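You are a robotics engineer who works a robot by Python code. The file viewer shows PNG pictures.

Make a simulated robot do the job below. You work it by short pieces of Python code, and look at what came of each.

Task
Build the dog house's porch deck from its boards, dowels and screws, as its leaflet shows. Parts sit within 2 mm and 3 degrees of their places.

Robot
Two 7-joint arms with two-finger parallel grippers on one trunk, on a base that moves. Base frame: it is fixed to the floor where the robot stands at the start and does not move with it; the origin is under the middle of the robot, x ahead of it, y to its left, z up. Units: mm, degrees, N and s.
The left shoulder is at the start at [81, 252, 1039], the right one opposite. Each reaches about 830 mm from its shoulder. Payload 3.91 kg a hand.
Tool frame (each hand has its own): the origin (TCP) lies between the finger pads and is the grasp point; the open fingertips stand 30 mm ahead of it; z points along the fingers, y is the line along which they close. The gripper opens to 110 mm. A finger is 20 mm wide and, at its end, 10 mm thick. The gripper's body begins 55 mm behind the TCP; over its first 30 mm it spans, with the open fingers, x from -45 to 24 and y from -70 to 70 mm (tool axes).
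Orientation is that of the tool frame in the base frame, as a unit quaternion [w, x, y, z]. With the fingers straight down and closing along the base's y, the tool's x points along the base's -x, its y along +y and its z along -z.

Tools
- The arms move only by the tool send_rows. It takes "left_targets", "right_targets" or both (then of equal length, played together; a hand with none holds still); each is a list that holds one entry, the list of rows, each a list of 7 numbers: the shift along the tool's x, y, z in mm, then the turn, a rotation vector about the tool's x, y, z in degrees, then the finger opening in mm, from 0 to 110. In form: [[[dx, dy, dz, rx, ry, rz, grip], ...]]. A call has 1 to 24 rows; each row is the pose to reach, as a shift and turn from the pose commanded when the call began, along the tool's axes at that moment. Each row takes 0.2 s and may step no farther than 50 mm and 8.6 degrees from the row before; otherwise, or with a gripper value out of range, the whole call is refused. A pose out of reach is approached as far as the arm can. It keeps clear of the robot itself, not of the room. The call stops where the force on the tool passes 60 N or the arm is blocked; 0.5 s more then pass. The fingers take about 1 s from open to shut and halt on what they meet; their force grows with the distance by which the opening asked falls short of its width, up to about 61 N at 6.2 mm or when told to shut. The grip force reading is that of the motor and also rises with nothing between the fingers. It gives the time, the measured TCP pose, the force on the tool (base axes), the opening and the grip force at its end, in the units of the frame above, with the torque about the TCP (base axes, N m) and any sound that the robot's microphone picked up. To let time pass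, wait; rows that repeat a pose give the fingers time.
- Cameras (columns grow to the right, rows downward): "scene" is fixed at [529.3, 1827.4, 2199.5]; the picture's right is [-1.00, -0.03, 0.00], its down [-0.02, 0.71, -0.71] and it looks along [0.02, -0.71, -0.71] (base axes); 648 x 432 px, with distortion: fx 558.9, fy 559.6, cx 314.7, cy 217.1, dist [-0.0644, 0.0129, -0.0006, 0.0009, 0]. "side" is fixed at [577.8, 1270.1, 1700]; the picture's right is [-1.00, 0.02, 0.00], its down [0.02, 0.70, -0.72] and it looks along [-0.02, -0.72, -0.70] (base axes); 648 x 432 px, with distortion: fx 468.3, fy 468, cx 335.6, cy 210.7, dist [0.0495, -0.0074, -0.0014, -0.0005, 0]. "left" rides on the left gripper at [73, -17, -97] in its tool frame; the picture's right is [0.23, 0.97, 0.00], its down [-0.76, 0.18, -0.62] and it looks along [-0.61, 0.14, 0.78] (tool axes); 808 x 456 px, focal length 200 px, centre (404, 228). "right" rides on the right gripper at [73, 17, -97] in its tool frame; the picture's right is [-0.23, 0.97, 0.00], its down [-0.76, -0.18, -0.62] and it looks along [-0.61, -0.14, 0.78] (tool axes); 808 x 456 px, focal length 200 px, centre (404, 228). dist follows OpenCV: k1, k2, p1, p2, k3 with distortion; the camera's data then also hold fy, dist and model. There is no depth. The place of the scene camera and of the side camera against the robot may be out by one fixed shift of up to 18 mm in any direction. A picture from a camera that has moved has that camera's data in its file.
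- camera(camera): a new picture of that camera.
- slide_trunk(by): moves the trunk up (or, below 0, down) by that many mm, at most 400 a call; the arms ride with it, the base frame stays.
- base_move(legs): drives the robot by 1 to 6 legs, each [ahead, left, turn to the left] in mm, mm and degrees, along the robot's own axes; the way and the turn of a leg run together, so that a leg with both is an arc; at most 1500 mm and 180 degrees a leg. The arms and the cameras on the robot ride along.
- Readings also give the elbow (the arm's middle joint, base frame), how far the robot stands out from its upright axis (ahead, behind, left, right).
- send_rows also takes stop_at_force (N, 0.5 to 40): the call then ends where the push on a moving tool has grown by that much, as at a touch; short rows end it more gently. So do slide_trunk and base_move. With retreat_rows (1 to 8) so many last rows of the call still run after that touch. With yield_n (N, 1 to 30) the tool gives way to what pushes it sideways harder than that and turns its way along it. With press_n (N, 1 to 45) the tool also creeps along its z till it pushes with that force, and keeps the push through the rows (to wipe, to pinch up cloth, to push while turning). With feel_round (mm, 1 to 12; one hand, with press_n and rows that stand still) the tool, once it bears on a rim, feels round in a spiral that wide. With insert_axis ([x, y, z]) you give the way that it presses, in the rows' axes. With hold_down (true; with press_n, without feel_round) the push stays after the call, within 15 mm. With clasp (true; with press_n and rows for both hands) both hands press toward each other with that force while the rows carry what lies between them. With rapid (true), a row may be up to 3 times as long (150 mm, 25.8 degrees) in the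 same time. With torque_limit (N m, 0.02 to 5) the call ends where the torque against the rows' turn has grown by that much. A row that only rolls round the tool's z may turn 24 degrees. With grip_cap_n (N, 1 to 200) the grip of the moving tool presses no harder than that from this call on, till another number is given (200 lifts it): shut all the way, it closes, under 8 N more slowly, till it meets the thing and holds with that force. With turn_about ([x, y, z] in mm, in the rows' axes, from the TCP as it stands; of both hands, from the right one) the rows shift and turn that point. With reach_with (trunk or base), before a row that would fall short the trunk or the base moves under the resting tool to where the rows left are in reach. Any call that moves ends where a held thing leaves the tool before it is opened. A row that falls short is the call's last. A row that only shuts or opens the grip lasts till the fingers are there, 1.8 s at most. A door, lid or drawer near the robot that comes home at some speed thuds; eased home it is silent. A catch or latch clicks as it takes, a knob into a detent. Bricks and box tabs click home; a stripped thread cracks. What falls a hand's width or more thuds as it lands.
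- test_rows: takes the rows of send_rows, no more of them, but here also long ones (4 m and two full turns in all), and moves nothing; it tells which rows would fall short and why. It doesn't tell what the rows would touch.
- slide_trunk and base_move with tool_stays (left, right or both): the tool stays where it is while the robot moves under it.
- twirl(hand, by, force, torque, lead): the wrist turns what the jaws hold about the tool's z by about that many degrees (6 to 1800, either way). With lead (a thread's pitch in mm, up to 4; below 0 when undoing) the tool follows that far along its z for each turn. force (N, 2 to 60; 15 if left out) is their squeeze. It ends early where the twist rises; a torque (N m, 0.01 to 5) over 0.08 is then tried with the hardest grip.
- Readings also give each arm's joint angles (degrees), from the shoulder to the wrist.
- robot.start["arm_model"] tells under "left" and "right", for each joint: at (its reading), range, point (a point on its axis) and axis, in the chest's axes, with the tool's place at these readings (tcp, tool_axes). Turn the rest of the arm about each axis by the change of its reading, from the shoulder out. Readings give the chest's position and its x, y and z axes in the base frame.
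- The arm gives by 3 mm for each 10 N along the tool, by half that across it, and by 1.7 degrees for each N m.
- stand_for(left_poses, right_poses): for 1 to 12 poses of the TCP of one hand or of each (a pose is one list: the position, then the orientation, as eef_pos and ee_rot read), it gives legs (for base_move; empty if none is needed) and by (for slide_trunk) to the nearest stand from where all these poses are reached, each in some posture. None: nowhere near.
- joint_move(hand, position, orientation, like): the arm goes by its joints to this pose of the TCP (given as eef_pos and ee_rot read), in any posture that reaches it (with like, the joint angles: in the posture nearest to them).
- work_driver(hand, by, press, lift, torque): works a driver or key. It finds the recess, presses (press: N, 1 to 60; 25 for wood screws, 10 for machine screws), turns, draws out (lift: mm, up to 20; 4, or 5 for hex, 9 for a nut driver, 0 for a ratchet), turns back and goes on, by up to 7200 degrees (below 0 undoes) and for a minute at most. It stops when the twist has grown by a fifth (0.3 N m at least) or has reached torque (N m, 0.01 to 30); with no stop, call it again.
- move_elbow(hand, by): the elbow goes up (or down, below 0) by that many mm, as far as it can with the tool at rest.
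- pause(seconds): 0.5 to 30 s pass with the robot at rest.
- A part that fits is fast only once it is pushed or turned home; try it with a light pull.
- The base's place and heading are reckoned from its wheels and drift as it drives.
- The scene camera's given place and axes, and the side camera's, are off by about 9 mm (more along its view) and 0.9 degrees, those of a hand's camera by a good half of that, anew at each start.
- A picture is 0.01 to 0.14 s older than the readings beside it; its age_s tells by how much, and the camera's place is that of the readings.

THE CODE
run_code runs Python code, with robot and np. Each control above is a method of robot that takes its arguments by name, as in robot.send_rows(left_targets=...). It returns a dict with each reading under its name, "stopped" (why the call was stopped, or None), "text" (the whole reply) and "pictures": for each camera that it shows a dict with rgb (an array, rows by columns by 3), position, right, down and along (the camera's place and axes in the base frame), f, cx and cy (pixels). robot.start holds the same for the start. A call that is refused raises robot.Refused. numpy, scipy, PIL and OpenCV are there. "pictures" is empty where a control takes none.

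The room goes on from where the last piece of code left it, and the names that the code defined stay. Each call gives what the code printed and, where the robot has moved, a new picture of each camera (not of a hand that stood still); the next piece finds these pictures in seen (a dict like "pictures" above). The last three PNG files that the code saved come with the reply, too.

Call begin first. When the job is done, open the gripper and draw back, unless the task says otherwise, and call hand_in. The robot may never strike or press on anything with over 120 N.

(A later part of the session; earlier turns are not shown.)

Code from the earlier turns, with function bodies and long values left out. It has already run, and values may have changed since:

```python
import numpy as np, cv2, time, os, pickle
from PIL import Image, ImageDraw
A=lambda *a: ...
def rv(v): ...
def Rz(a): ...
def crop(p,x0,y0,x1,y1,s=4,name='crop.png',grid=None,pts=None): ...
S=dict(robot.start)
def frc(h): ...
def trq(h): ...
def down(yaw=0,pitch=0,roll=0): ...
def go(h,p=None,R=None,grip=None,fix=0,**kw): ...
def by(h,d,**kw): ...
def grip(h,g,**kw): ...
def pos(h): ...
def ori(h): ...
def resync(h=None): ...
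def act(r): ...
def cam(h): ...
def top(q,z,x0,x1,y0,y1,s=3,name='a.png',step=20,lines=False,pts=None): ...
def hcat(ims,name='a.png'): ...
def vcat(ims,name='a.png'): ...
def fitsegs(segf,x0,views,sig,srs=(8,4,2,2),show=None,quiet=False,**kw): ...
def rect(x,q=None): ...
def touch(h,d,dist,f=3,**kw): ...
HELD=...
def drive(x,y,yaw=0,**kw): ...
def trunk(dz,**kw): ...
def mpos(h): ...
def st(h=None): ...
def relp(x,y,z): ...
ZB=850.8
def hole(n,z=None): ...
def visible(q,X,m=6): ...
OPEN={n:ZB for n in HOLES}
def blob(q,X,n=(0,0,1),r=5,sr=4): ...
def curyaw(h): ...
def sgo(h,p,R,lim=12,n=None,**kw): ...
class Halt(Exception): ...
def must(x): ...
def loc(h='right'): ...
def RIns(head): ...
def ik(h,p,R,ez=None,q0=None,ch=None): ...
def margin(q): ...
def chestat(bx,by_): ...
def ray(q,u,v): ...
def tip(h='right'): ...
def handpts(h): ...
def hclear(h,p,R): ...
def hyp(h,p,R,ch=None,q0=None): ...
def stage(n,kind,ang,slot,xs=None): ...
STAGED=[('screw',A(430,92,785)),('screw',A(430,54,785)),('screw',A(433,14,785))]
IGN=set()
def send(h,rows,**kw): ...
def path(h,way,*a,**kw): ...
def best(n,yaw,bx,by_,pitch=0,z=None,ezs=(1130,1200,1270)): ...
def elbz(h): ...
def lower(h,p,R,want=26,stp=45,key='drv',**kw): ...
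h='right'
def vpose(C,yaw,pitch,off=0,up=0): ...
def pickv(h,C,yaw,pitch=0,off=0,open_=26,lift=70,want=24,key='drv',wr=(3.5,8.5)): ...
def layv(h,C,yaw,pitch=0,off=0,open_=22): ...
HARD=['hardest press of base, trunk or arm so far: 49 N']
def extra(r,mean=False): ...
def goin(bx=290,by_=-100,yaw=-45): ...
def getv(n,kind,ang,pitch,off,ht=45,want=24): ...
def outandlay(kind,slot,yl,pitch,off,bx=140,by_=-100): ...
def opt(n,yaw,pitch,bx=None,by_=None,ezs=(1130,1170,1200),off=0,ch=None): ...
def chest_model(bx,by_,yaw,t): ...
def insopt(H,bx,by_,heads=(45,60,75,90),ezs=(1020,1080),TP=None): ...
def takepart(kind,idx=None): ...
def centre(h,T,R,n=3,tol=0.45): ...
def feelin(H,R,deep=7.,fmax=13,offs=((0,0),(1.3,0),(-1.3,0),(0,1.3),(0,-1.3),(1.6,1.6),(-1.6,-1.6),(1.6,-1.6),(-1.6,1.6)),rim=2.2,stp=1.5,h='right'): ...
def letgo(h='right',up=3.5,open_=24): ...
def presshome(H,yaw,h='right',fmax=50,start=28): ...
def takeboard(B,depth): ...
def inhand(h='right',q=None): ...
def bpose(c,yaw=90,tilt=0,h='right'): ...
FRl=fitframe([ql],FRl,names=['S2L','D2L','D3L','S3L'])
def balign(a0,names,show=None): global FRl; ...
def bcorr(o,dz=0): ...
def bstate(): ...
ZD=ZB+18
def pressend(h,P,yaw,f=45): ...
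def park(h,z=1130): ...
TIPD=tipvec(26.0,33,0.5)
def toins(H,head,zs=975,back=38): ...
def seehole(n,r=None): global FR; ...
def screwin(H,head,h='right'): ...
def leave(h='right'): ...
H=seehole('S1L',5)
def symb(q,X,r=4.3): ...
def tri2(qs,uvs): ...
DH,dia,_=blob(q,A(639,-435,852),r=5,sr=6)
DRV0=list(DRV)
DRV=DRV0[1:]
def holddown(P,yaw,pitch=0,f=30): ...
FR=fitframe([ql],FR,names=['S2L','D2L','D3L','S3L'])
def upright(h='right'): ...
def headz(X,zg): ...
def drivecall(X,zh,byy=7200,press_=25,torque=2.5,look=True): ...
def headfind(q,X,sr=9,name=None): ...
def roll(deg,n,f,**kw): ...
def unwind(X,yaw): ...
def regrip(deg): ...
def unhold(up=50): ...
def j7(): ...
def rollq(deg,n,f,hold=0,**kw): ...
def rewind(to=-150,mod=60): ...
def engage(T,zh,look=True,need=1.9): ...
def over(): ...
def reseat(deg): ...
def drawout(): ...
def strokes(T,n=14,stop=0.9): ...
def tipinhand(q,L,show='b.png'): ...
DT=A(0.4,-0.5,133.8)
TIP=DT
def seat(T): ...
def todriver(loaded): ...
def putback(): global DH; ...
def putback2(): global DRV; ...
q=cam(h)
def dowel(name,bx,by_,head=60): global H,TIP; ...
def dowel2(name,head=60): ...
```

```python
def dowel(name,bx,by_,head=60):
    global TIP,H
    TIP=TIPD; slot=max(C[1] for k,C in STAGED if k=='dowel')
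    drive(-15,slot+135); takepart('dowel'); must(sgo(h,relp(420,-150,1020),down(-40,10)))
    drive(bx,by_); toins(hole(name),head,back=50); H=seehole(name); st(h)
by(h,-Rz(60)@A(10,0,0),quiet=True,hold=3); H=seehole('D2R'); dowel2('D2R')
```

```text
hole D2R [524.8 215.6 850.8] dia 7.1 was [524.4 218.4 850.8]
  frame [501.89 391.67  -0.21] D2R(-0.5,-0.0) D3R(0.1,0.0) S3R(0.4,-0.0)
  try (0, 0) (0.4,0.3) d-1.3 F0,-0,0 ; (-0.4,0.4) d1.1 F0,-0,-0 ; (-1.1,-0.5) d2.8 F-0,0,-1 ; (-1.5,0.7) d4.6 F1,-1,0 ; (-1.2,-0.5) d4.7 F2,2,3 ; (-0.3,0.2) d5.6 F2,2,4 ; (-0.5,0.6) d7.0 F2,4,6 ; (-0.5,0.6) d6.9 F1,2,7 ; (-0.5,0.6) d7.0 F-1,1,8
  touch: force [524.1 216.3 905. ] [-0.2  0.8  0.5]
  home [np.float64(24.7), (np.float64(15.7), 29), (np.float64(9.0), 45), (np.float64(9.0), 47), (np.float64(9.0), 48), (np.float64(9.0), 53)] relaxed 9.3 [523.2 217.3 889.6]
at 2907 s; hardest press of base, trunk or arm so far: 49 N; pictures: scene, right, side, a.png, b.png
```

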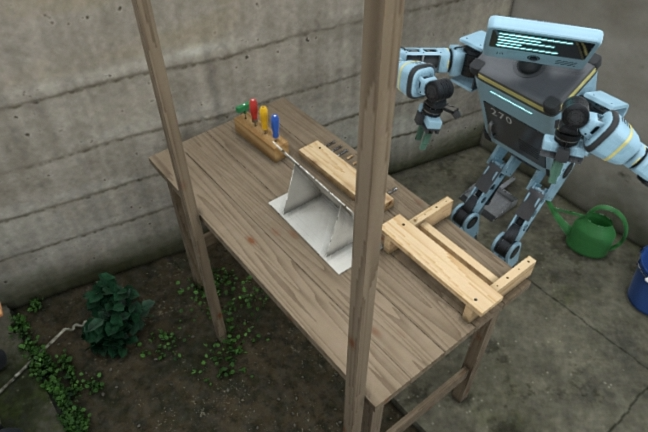

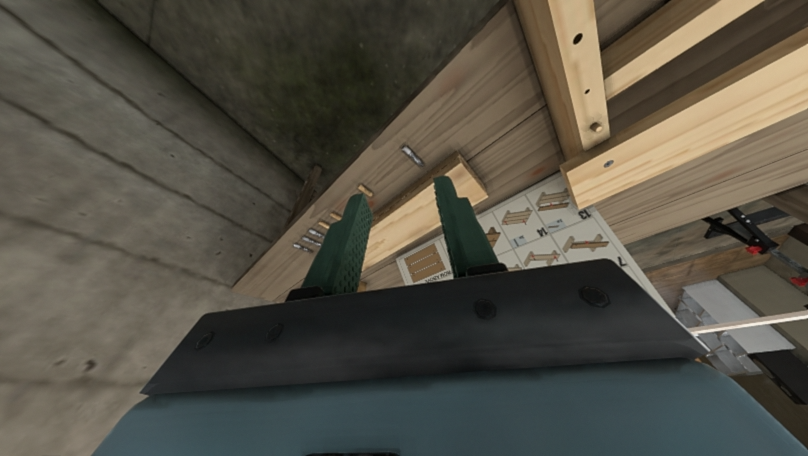

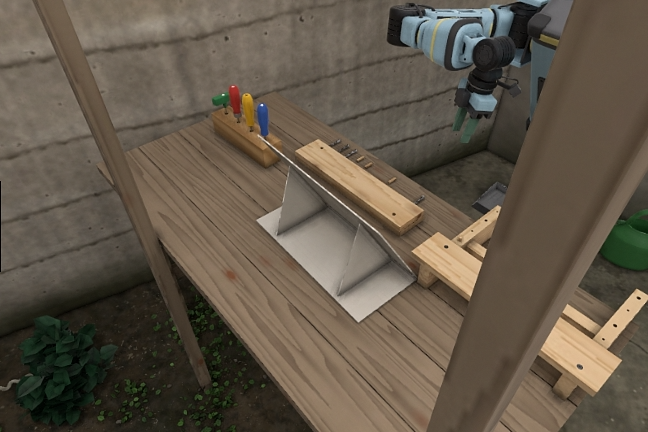

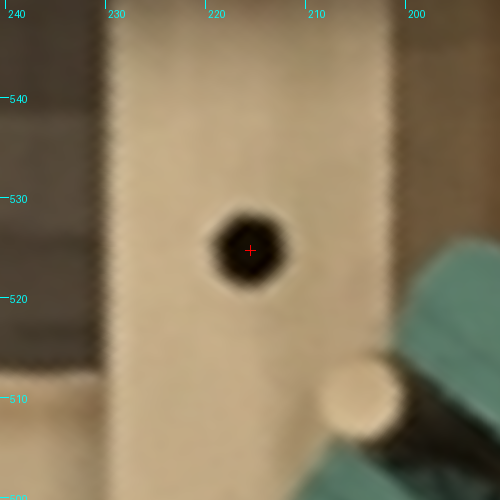

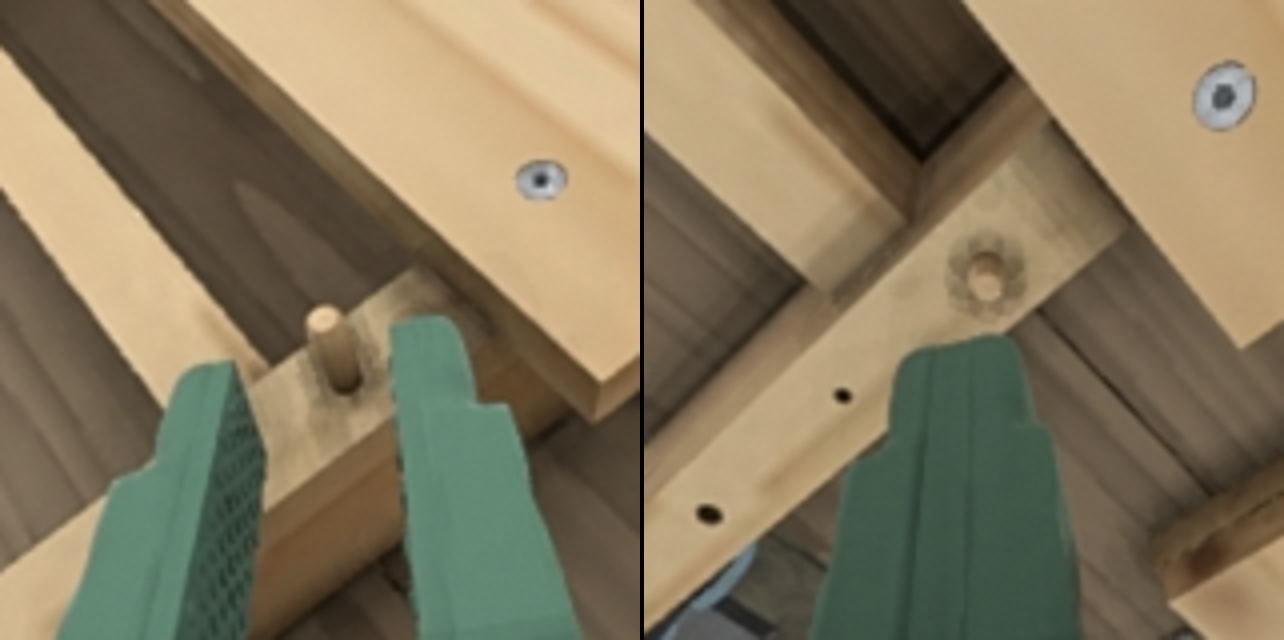

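```python
dowel('D2L',-100,505); dowel2('D2L')
```

```text
base [-11.8  38.9   0.6] None
  dowel at [422.1 -97.6 784.8] dir 179.5 score 0.78
  touch: force [403.4 -96.7 811.3] [-0.2  1.1  0.2]
  ahead 18.1 side -0.9 dz 0.5
  width 6.1 6.1
  base [-97.3 504.6   0.2] None
  hole D2L [479.5 570.9 850.8] dia 7.1 was [478.5 567.8 850.8]
  frame [503.7  394.95   0.02] D2L(-0.1,-0.0) S2L(0.1,0.0) D3L(0.1,0.0)
R p [440.4 501.2 895.9] z [ 0.432  0.751 -0.5  ] y [ 0.866 -0.501 -0.004] w 6.1 F [-0.2 -0.5 -0.4] T [-0.01 -0.04  0.01] j [  90   36  -79  108 -128   32   18] elb [ 225.   83. 1000.]
  try (0, 0) (0.4,-1.1) d-2.0 F-0,0,1 ; (-0.4,-0.5) d-0.4 F-1,0,-1 ; (-1.0,1.6) d2.9 F-1,-1,-0 ; (-0.3,-0.2) d3.3 F-2,1,-0 ; (-0.2,-0.1) d3.8 F-1,2,3 ; (0.6,0.3) d4.0 F2,2,4 ; (0.2,0.3) d5.8 F-1,0,6 ; (0.9,1.2) d6.6 F1,1,5 ; (-0.6,1.0) d7.0 F-1,0,8
  touch: force [481.1 572.4 904.3] [-0.1  0.1  0. ]
  home [np.float64(24.0), (np.float64(16.0), 29), (np.float64(10.6), 45), (np.float64(8.7), 3), (np.float64(9.3), 11), (np.float64(9.2), 19), (np.float64(9.5), 29), (np.float64(9.4), 35), (np.float64(9.4), 43), (np.float64(8.6), 46), (np.float64(10.4), 51)] relaxed 10.3 [481.3 574.2 890.6]
at 2973 s; hardest force stop 91 N; hardest press of base, trunk or arm so far: 49 N; pictures: scene, right, left, side, a.png, b.png
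```

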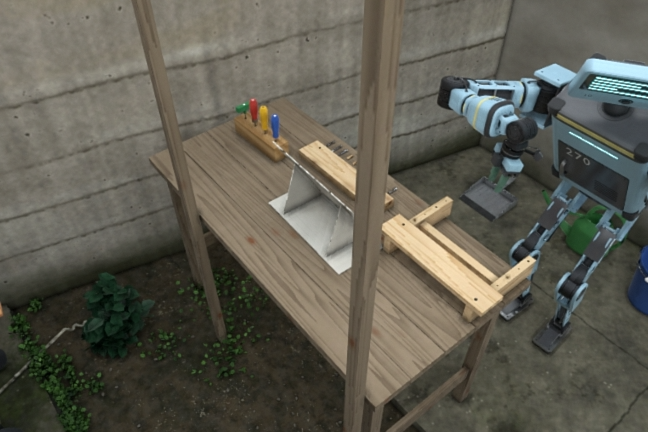

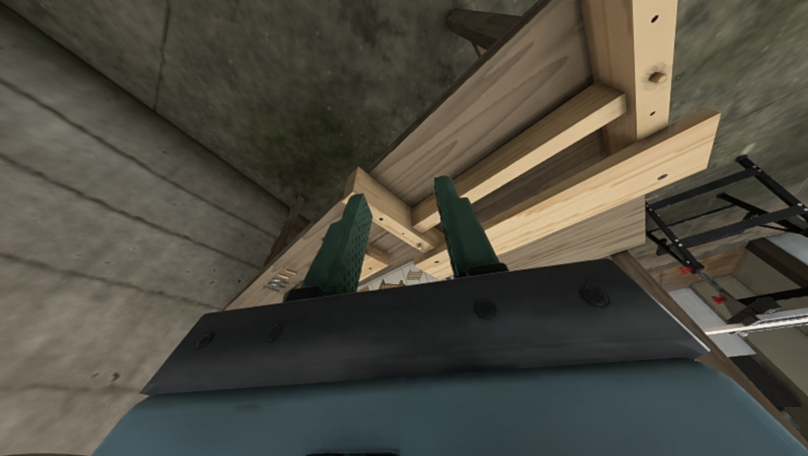

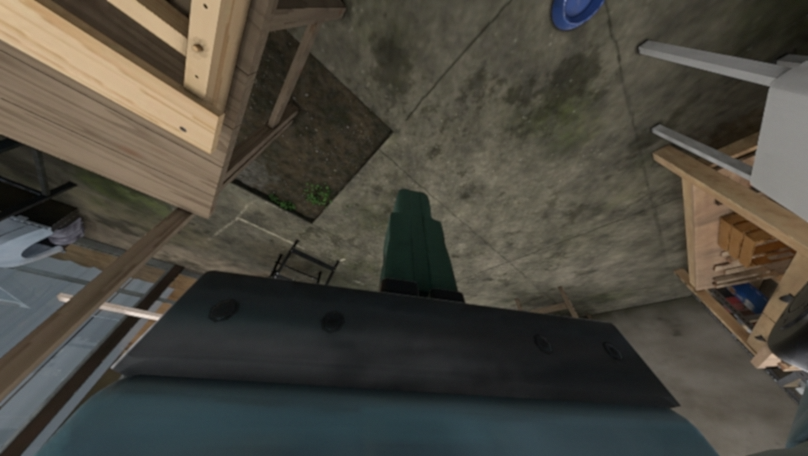

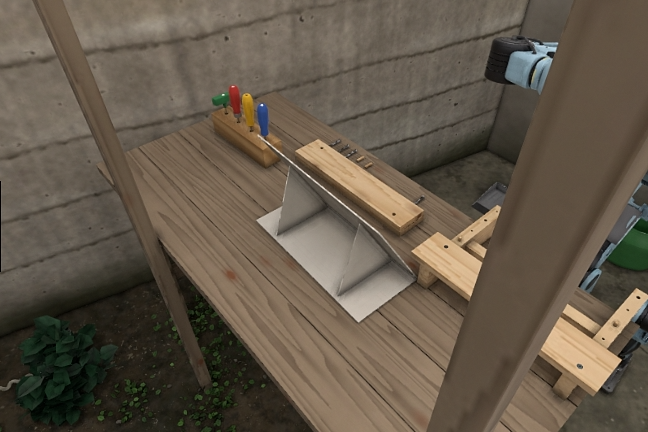

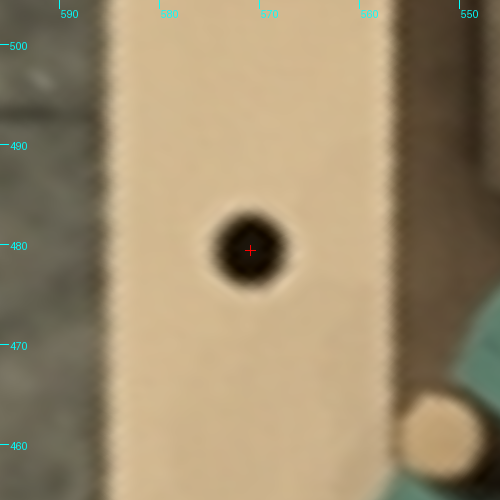

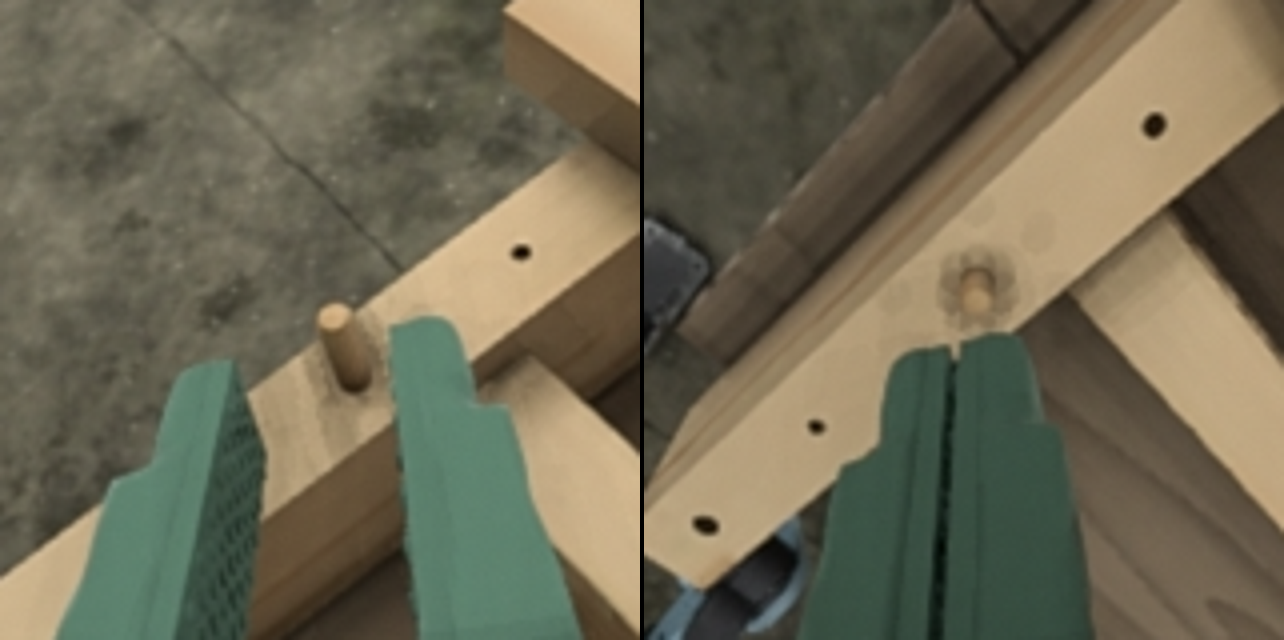

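```python
HARD.append('hardest force stop 91 N'); print([l for l in S.get('text','').split('\n') if 'hardest' in l])
def pushsteps(h,zref,fmax,n=30):
    log=[]
    for i in range(n):
        F=frc(h)[2]; r=by(h,[0,0,-(4.5 if F<fmax-17 else 1.8)],quiet=True,hold=1); log.append('%.1f/%d'%(mpos(h)[2]-29.5-zref,frc(h)[2]))
        if r['stopped']: print('  ',log,extra(r)); raise Halt()
        if frc(h)[2]>fmax: break
    send(h,[[0,0,0,0,0,0,0]]*6,press_n=1.5); resync(h); print('  pushed',' '.join(log),'relaxed',round(mpos(h)[2]-29.5-zref,1))
def presshome(H,yaw,h='right',fmax=48,start=28):
    must(sgo(h,pos(h)+[0,0,35],down(yaw,-35),grip=0)); Rv=down(yaw,0)
    must(sgo(h,[H[0],H[1],H[2]+29.5+45],Rv,fix=1)); go(h,[H[0],H[1],H[2]+29.5+start],Rv,fix=2,step=8,quiet=True)
    must(touch(h,[0,0,-1],10,4)['stopped']); pushsteps(h,H[2],fmax); by(h,[0,0,45],step=15,quiet=True)
def pressend(h,P,yaw,f=40):
    Rv=down(yaw,0); must(sgo(h,[P[0],P[1],ZD+29.5+30],Rv,grip=0,fix=1)); go(h,[P[0],P[1],ZD+29.5+12],Rv,step=8,fix=1,quiet=True)
    must(touch(h,[0,0,-1],17,3)['stopped']); print('  first touch',round(mpos(h)[2]-29.5-ZD,1)); pushsteps(h,ZD,f); by(h,[0,0,35],step=15,quiet=True)
def seeboard(z):
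    must(sgo(h,relp(480,-200,1040),down(-90,0),grip=110))
    drive(20,90); loc('left'); qs=[]
    for yy in (-30,-148,-300):
        must(sgo(h,[526,yy,z+125],down(-90,0),fix=1)); qs.append(cam(h))
    B=fitsegs(rect,[526,-148,z,90,440,95],qs,[6,6,0,2,0,0])
    for a,b in ((176,-24),(-176,24)):
        X=A(B[:3])+Rz(B[3])@A(a,b,0)
        for q in qs:
            if visible(q,X): P,dia,_=blob(q,X,r=4.5,sr=5); print('  screw hole',a,b,(P-X).round(1),round(float(dia),1))
    hcat([top(qs[0],z,465,590,-30,85,4,None,20),top(qs[2],z,465,590,-380,-265,4,None,20)],'a.png'); return B
B0=seeboard(816.8); takeboard(B0,5.3); inhand()
```

```text
['hardest press of base, trunk or arm so far: 49 N', 'stops so far: 1, the hardest at 91 N']
  [stops so far: 1, the hardest at 91 N]
  base [20.3 95.5  1.1] None
  localize n 43 shift [-2.89 -9.48 -0.4   1.27] med 0.06
  [stops so far: 1, the hardest at 91 N]
  [stops so far: 1, the hardest at 91 N]
  [stops so far: 1, the hardest at 91 N]
fit [ 525.96 -149.77  816.8    90.24  440.     95.  ] n 267 med 0.33 inl 0.92
  screw hole 176 -24 [-0. -0.  0.] 10.3
  screw hole -176 24 [ 0.7 -1.3  0. ] 9.5
  screw hole -176 24 [-0.1 -0.6  0. ] 9.9
  [stops so far: 1, the hardest at 91 N]
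  [stops so far: 1, the hardest at 91 N]
  touch: stops so far: 1, the hardest at 91 N | stopped in row 4 (right hand): the force on the tool changed by as much as was asked; the commanded pose now lies on the row's line, as far along as the tool got [ 525.2 -147.2  846.2] [ 0.2 -0.6  0.6]
  top 816.7
  [stops so far: 1, the hardest at 91 N]
fit [ 526.64 -149.77  816.8    90.27  440.     95.  ] n 53 med 0.06 inl 1.0
  [stops so far: 1, the hardest at 91 N]
  [stops so far: 1, the hardest at 91 N]
  [stops so far: 1, the hardest at 91 N]
  before [ 0.7 -0.  -1.9] [-0.   -0.    0.01]
  [stops so far: 1, the hardest at 91 N]
  after [ 0.2  0.1 -1. ] [-0.03  0.01 -0.  ] w 94.5 [ 0.4 -0.1  0.1] [-0.    0.06 -0.02]
fit [ 526.83 -149.77  816.8    90.3   440.     95.  ] n 38 med 0.36 inl 1.0
  held [-0.2 -0.1 23.2] [-0.03  0.01  0.03]
  lifted w 94.5 [ 0.4 -0.4 -2.6] [-0.    0.03 -0.02]
fit [ 0.02 -0.62  0.12 -0.02] n 88 med 0.03 inl 1.0
at 3003 s; hardest press of base, trunk or arm so far: 49 N; pictures: scene, right, left, side, a.png
```

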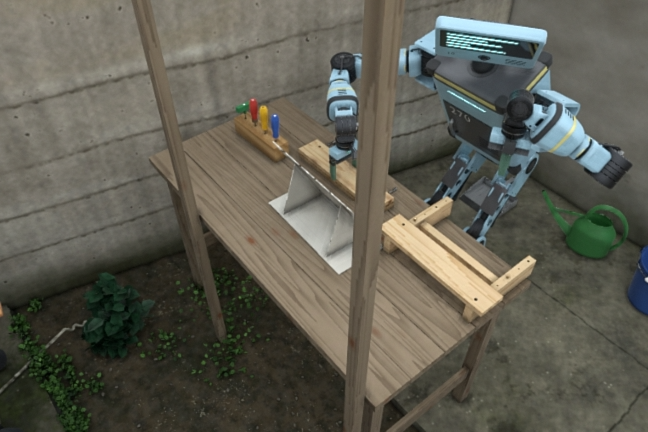

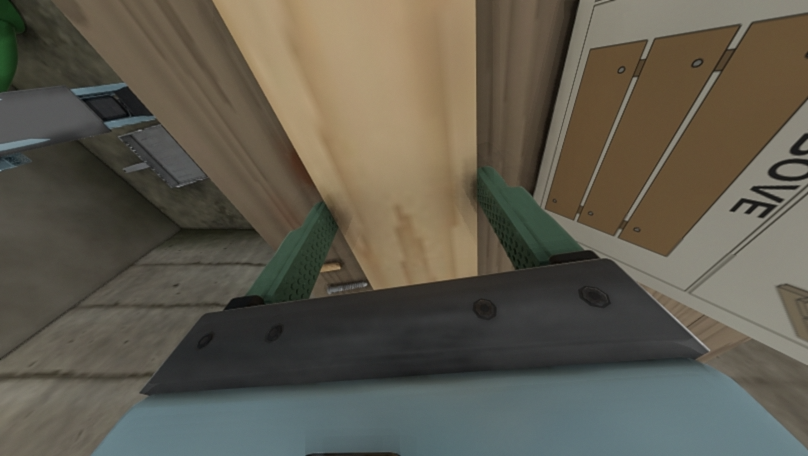

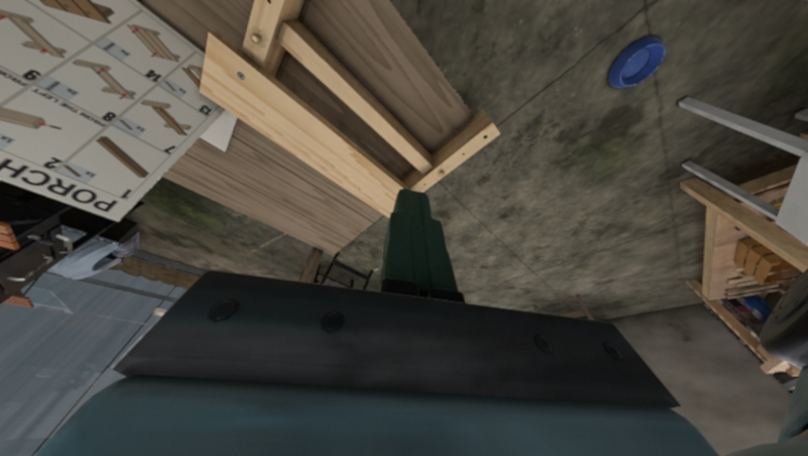

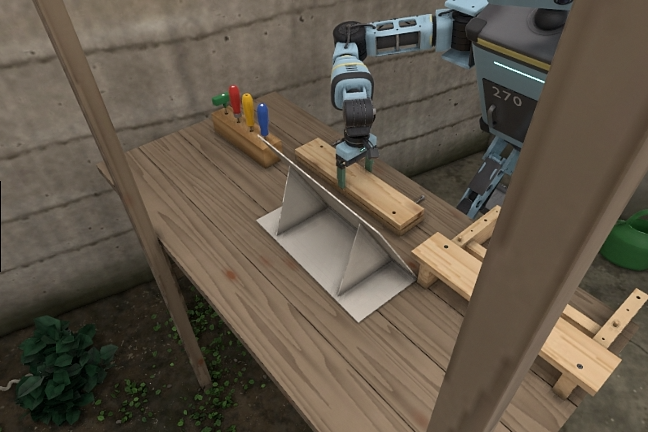

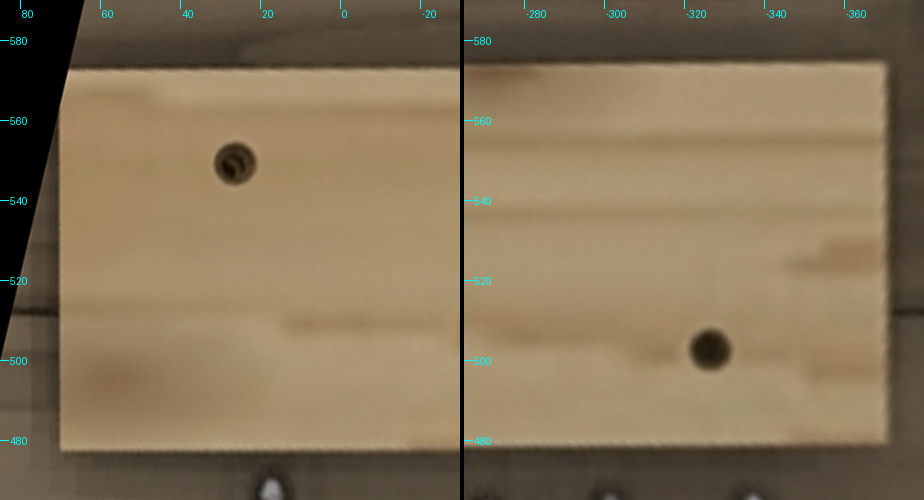

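```python
HARD.append('stops so far: 1, the hardest at 91 N')
def shallower(d):
    must(touch(h,[0,0,-1],10,4)['stopped']); by(h,[0,0,-0.5],quiet=True,hold=1); print(frc(h).round(1)); q0=cam(h); v,Rv=HELD[h]; c=q0['tp']+q0['tR']@v; Rb=q0['tR']@Rv
    grip(h,102); by(h,[0,0,d],quiet=True,hold=2); grip(h,0); q=cam(h)
    HELD[h]=(q['tR'].T@(c-q['tp']),q['tR'].T@Rb); print(HELD[h][0].round(1),S['right_width']); by(h,[0,0,6],step=2,quiet=True,hold=3); print(frc(h).round(1),trq(h))
def fixheld():
    x=inhand(); v,Rv=HELD[h]; HELD[h]=(v+A(0,x[0],x[1]),rv(A(0,x[3],x[2]))@Rv); print('  depth',round(29.5-HELD[h][0][2],1))
shallower(2.3); fixheld()
```

```text
touch: force [ 525.3 -149.2  839.2] [-0.5 -0.1 -3. ]
[ 0.8 -0.1 -2.2]
[ 0.5  0.5 25.9] 94.6
[ 0.5 -0.6 -3. ] [-0.    0.03  0.07]
fit [-0.5  -1.03  0.07 -0.01] n 89 med 0.03 inl 1.0
  depth 4.6
at 3009 s; hardest press of base, trunk or arm so far: 49 N; pictures: scene, side
```

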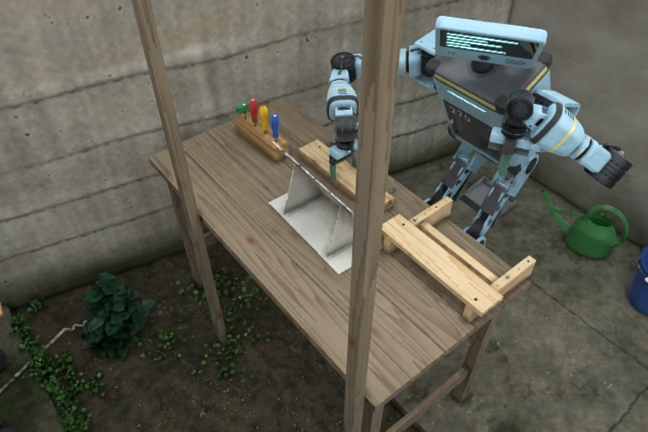

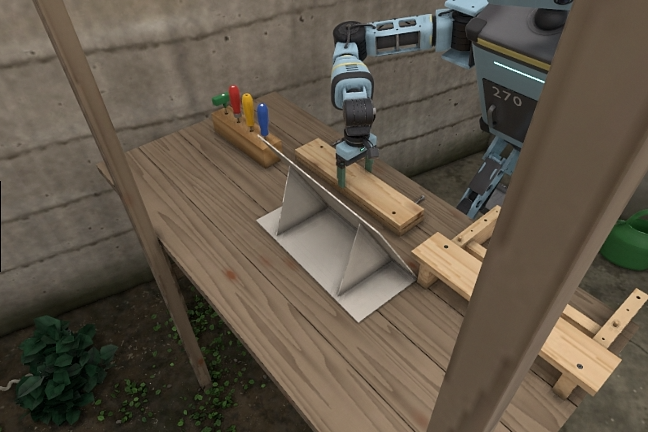

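```python
act(robot.pause(seconds=4)); by(h,[0,15,5],quiet=True); by(h,[0,-15,0],quiet=True); x=inhand(); must(abs(x[1])<0.4 and abs(x[3])<0.4)
go(h,*bpose([526,-148,915]),step=12,quiet=True); go(h,*bpose([520,-20,915]),step=18,quiet=True)
drive(-20,495); print(S['right_width'],frc(h)); fixheld()
go(h,*bpose([502,395,900]),step=12,fix=1,quiet=True)
must(sgo('left',[470,760,1050],down(60,0),grip=110))
must(sgo('left',[475,635,960],down(90,0),fix=1)); st()
q=cam(h); ql=cam('left'); Image.fromarray(np.vstack([q['rgb'][:330],ql['rgb'][:330]])).resize((1616,1320),Image.BICUBIC).save('a.png')
```

```text
fit [ 0.    0.04 -0.    0.02] n 89 med 0.03 inl 1.0
  base [-18.1 486.8   0.4] None
94.6 [ 0.34  0.64 -4.  ]
fit [ 0.07 -0.13 -0.03 -0.01] n 90 med 0.05 inl 1.0
  depth 4.7
L p [475.1 635.2 959.8] z [ 0.     0.001 -1.   ] y [-1.    -0.001 -0.   ] w 109.9 F [ 0.9  0.6 -0.2] T [-0.03  0.06  0.  ] j [122  35 -92 103 -86  90 -22] elb [ 334.  910. 1149.]
R p [501.2 394.1 924.5] z [ 0.001  0.001 -1.   ] y [1.    0.002 0.001] w 94.6 F [-0.4 -0.1 -3.5] T [-0.01 -0.01 -0.04] j [115  26 -89  94 -92  90 -22] elb [ 360.  120. 1116.]
at 3029 s; hardest press of base, trunk or arm so far: 49 N; pictures: scene, right, left, side, a.png
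```

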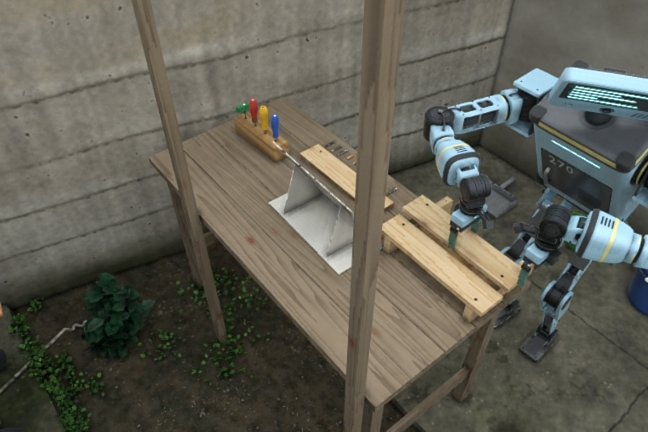

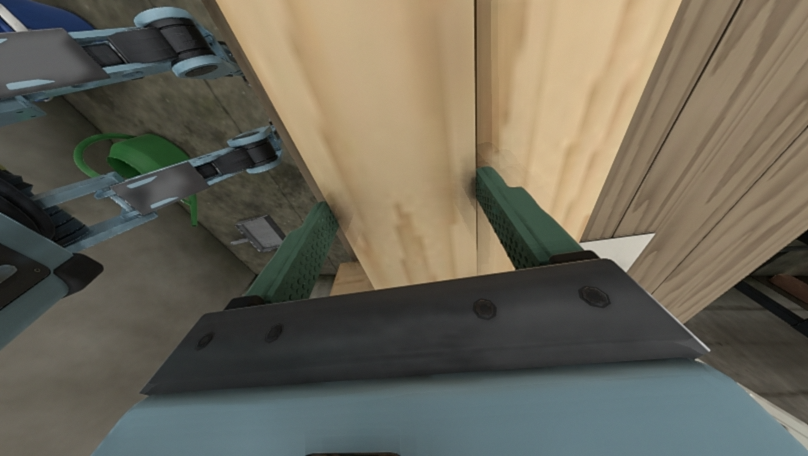

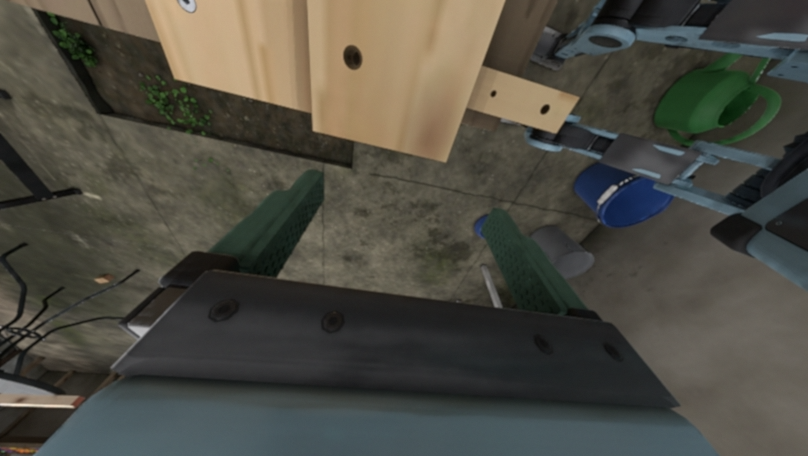

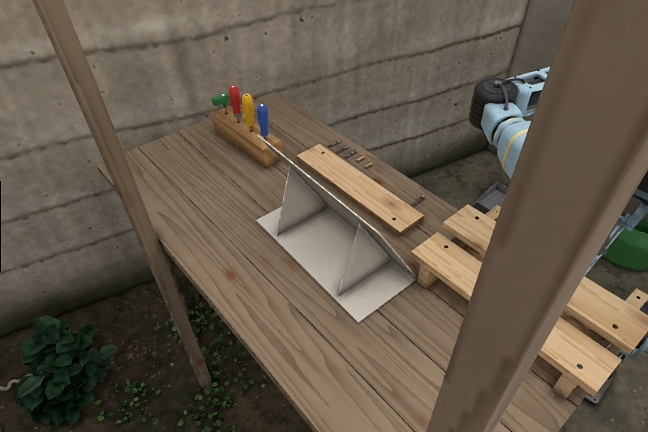

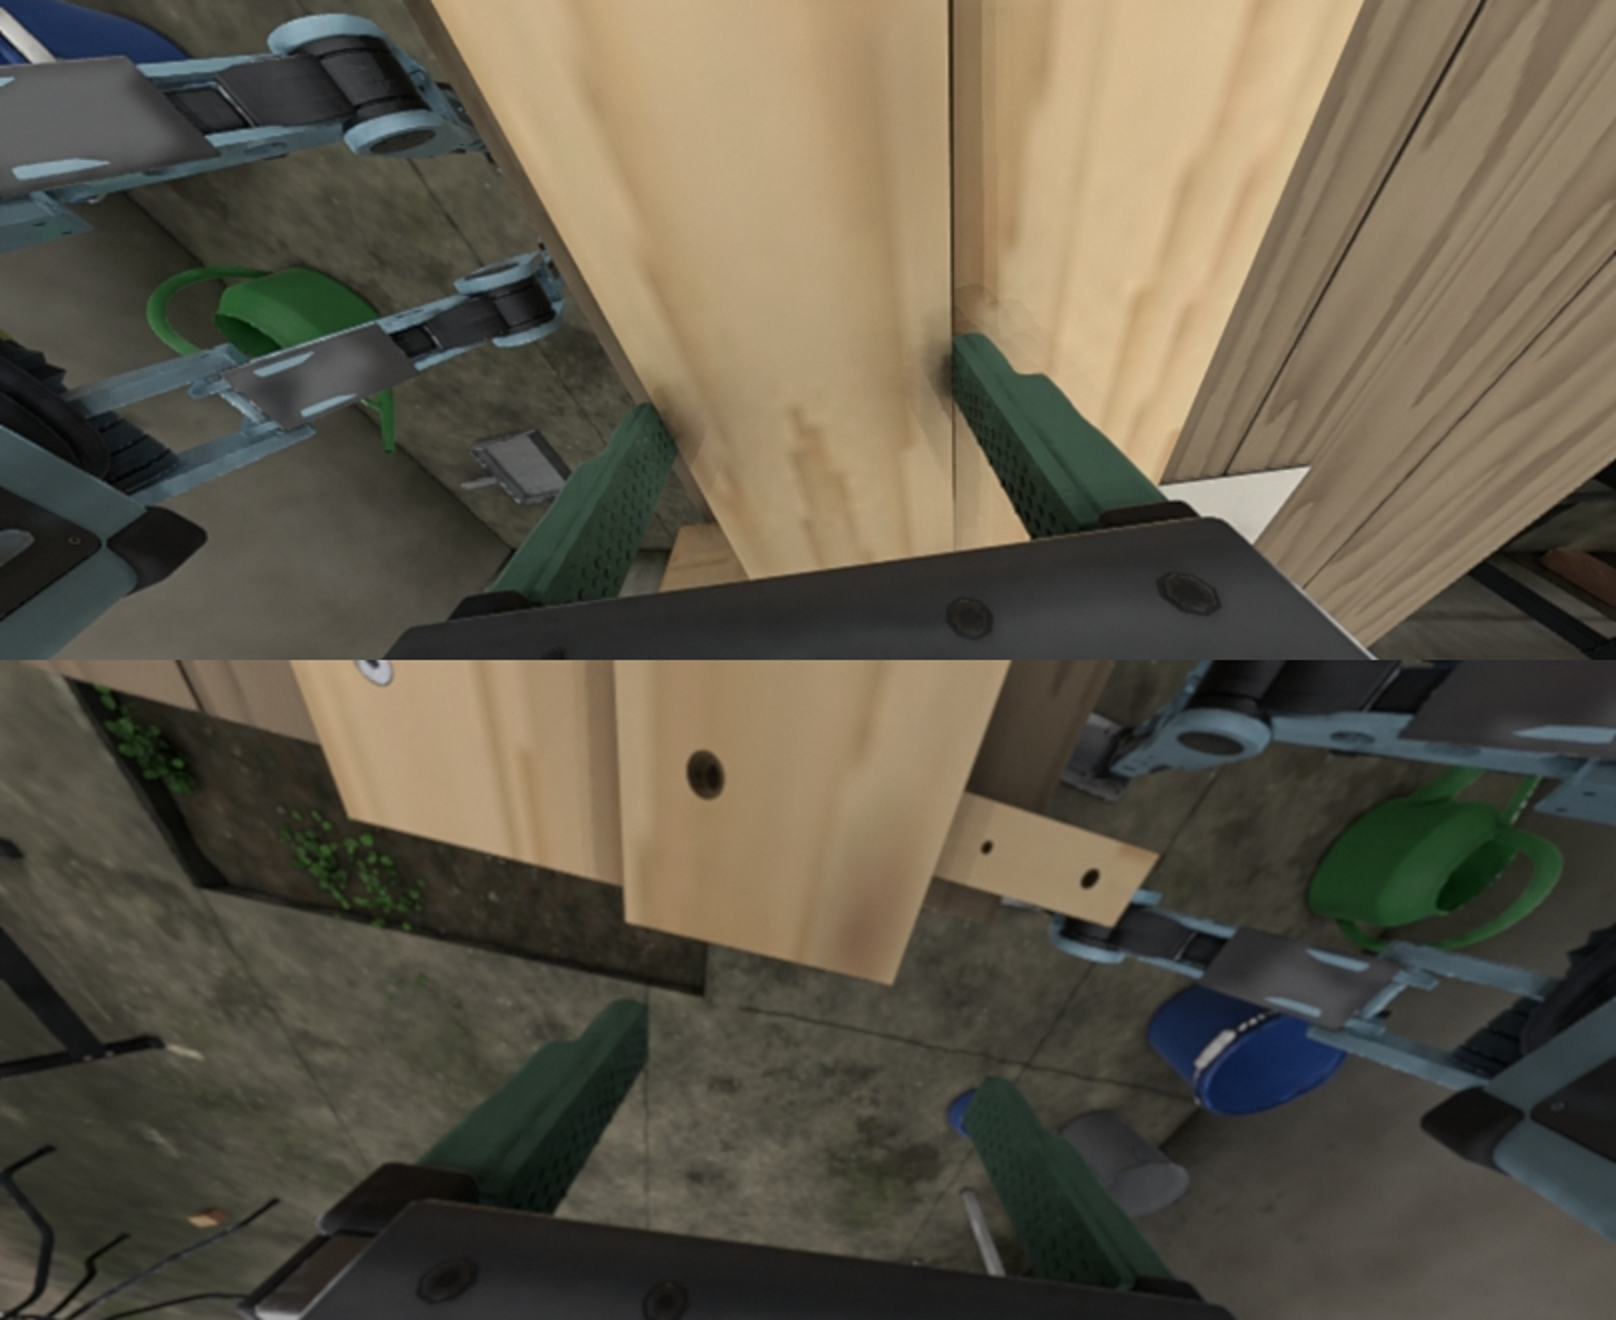

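```python
import inspect,types
names=[k for k,v in list(globals().items()) if isinstance(v,types.FunctionType)]
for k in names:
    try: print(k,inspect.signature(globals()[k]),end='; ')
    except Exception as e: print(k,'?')
print()
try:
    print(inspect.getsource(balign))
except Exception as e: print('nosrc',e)
print(FR, FRl if 'FRl' in globals() else None, HELD, OPEN)
st()
```

```text
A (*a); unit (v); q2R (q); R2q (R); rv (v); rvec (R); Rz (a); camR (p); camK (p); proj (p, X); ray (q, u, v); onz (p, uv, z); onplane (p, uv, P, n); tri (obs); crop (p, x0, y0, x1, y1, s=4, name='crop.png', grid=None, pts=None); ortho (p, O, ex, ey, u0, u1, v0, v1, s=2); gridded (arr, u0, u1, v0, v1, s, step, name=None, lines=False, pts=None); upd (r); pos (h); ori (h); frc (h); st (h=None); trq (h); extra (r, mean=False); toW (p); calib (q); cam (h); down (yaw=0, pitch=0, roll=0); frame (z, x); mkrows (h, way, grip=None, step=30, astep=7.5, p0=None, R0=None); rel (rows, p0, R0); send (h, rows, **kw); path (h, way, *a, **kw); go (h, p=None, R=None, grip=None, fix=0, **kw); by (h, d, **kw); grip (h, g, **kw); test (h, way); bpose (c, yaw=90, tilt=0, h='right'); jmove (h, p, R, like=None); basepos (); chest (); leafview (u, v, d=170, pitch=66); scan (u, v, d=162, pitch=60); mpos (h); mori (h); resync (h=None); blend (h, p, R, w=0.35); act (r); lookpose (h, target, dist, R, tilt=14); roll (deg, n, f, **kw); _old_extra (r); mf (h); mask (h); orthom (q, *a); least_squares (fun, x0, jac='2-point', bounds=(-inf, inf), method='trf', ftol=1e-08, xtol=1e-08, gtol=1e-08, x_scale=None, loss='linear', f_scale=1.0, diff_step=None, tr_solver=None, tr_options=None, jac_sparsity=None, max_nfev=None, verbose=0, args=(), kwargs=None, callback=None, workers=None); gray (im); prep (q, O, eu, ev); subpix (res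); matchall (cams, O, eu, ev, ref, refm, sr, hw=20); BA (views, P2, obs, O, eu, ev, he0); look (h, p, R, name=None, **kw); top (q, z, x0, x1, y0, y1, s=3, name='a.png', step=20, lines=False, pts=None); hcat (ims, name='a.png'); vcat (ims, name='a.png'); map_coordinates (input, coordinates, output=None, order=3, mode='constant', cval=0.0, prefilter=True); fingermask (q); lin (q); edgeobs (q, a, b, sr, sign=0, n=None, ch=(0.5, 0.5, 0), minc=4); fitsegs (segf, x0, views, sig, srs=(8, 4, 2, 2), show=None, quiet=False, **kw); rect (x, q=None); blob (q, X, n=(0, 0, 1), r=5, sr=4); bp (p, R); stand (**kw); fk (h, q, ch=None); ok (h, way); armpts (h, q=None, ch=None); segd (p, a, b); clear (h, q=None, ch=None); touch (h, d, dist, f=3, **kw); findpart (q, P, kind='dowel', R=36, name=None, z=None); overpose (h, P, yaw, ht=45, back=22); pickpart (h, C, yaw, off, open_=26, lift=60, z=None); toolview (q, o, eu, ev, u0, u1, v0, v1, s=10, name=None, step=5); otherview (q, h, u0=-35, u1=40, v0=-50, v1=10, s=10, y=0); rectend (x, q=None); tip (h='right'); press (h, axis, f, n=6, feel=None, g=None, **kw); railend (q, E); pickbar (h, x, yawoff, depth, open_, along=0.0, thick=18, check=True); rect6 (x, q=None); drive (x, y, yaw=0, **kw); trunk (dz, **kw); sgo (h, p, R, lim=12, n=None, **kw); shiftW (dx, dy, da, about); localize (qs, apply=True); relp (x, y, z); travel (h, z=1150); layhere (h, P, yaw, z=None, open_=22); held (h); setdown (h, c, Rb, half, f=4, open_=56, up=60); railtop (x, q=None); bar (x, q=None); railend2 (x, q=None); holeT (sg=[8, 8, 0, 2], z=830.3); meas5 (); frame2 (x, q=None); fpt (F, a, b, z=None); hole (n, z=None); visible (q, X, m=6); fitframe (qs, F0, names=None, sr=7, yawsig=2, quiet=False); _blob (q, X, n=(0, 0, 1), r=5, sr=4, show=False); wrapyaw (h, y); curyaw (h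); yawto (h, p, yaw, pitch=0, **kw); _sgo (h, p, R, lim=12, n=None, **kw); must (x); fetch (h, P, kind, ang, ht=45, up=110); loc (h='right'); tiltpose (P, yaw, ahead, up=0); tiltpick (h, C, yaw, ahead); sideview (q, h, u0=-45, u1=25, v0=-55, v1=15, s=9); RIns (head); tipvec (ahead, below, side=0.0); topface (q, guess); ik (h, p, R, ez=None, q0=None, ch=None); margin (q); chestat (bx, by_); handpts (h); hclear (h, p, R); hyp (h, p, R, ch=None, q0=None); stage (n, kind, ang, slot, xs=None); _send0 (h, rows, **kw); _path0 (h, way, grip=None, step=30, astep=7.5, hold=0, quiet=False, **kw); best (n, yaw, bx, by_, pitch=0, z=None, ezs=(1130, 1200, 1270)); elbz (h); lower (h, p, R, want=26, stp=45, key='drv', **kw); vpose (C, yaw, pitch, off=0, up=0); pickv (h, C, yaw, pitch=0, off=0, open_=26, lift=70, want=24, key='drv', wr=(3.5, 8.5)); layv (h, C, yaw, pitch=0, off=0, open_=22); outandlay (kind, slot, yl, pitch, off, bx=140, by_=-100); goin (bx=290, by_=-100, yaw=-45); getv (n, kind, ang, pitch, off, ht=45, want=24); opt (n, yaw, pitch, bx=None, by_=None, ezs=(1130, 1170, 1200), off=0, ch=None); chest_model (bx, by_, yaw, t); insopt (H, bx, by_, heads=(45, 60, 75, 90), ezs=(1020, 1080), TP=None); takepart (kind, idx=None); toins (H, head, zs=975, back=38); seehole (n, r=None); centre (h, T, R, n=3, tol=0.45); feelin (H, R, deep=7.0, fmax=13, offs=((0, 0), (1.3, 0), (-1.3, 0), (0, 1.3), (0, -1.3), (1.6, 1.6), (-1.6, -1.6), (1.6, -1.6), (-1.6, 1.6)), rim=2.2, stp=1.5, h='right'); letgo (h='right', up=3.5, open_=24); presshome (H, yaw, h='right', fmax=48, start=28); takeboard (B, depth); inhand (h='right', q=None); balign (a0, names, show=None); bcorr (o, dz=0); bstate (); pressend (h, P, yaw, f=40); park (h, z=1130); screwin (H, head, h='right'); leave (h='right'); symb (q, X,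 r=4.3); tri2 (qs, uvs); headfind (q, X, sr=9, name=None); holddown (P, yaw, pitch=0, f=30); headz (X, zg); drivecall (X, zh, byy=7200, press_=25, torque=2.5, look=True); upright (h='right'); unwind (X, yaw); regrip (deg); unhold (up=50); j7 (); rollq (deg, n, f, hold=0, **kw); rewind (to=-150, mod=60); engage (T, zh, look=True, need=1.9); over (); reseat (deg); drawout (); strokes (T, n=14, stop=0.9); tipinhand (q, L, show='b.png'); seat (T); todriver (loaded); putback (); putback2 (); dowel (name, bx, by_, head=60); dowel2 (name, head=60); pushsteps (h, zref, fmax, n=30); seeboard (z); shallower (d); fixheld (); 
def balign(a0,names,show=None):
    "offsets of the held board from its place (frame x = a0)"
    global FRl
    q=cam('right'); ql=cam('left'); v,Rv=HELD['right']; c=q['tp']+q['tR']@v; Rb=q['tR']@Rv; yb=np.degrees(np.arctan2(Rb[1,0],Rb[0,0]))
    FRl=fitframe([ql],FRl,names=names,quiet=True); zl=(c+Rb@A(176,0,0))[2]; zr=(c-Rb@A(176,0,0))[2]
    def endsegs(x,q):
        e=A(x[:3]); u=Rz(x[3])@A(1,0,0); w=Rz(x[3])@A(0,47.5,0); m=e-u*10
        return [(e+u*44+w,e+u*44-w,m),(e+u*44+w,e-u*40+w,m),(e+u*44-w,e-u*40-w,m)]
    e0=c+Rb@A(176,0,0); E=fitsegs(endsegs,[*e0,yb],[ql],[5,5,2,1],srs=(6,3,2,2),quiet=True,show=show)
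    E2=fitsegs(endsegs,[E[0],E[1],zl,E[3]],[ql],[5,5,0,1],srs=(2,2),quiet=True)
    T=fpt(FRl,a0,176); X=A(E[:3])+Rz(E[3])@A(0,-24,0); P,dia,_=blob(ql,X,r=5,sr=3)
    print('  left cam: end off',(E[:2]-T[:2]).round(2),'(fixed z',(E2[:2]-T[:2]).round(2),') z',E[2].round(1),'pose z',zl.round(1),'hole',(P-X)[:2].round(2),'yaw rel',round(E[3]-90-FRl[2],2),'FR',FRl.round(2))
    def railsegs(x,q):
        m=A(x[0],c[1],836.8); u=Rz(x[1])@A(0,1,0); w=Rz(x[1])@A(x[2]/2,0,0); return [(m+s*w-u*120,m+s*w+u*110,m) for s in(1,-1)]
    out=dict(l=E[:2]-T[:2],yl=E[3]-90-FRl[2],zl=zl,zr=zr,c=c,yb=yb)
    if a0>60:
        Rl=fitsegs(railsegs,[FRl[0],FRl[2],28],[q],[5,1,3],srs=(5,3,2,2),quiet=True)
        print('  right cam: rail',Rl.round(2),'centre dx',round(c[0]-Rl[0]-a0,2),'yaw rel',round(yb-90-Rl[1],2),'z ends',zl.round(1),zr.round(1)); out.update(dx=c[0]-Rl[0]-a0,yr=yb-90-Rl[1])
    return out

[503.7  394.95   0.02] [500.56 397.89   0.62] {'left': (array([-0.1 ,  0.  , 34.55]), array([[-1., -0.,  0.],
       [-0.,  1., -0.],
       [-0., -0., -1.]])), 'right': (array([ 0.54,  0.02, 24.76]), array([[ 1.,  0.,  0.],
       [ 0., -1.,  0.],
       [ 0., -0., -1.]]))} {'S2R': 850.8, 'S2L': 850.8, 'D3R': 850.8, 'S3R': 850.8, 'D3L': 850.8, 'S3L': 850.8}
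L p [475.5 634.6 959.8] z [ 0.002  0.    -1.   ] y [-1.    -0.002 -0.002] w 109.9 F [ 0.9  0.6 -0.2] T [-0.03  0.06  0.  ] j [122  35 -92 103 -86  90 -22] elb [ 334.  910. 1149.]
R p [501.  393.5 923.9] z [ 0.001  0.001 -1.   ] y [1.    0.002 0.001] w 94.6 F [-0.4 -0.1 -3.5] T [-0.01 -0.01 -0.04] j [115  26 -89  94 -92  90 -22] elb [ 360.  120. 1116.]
at 3029 s; hardest press of base, trunk or arm so far: 49 N; pictures: none, as the robot has not moved
```

```python
h='right'; HELD.pop('left',None)
go(h,*bpose([502.5,394.5,886],90),step=5,fix=1)
print(bstate())
q=cam('right'); ql=cam('left')
vcat([Image.fromarray(q['rgb']).resize((1616,912),Image.BICUBIC).crop((0,0,1616,700)),Image.fromarray(ql['rgb']).resize((1616,912),Image.BICUBIC).crop((0,0,1616,700))],'a.png')
```

```text
z 885.4 L 885.2 R 885.7 yaw 89.91 xy 503.1 395.9 F 0.8 0.9 -3.6 T -0.02 0.01 0.02
at 3031 s; hardest press of base, trunk or arm so far: 49 N; pictures: scene, right, side, a.png
```

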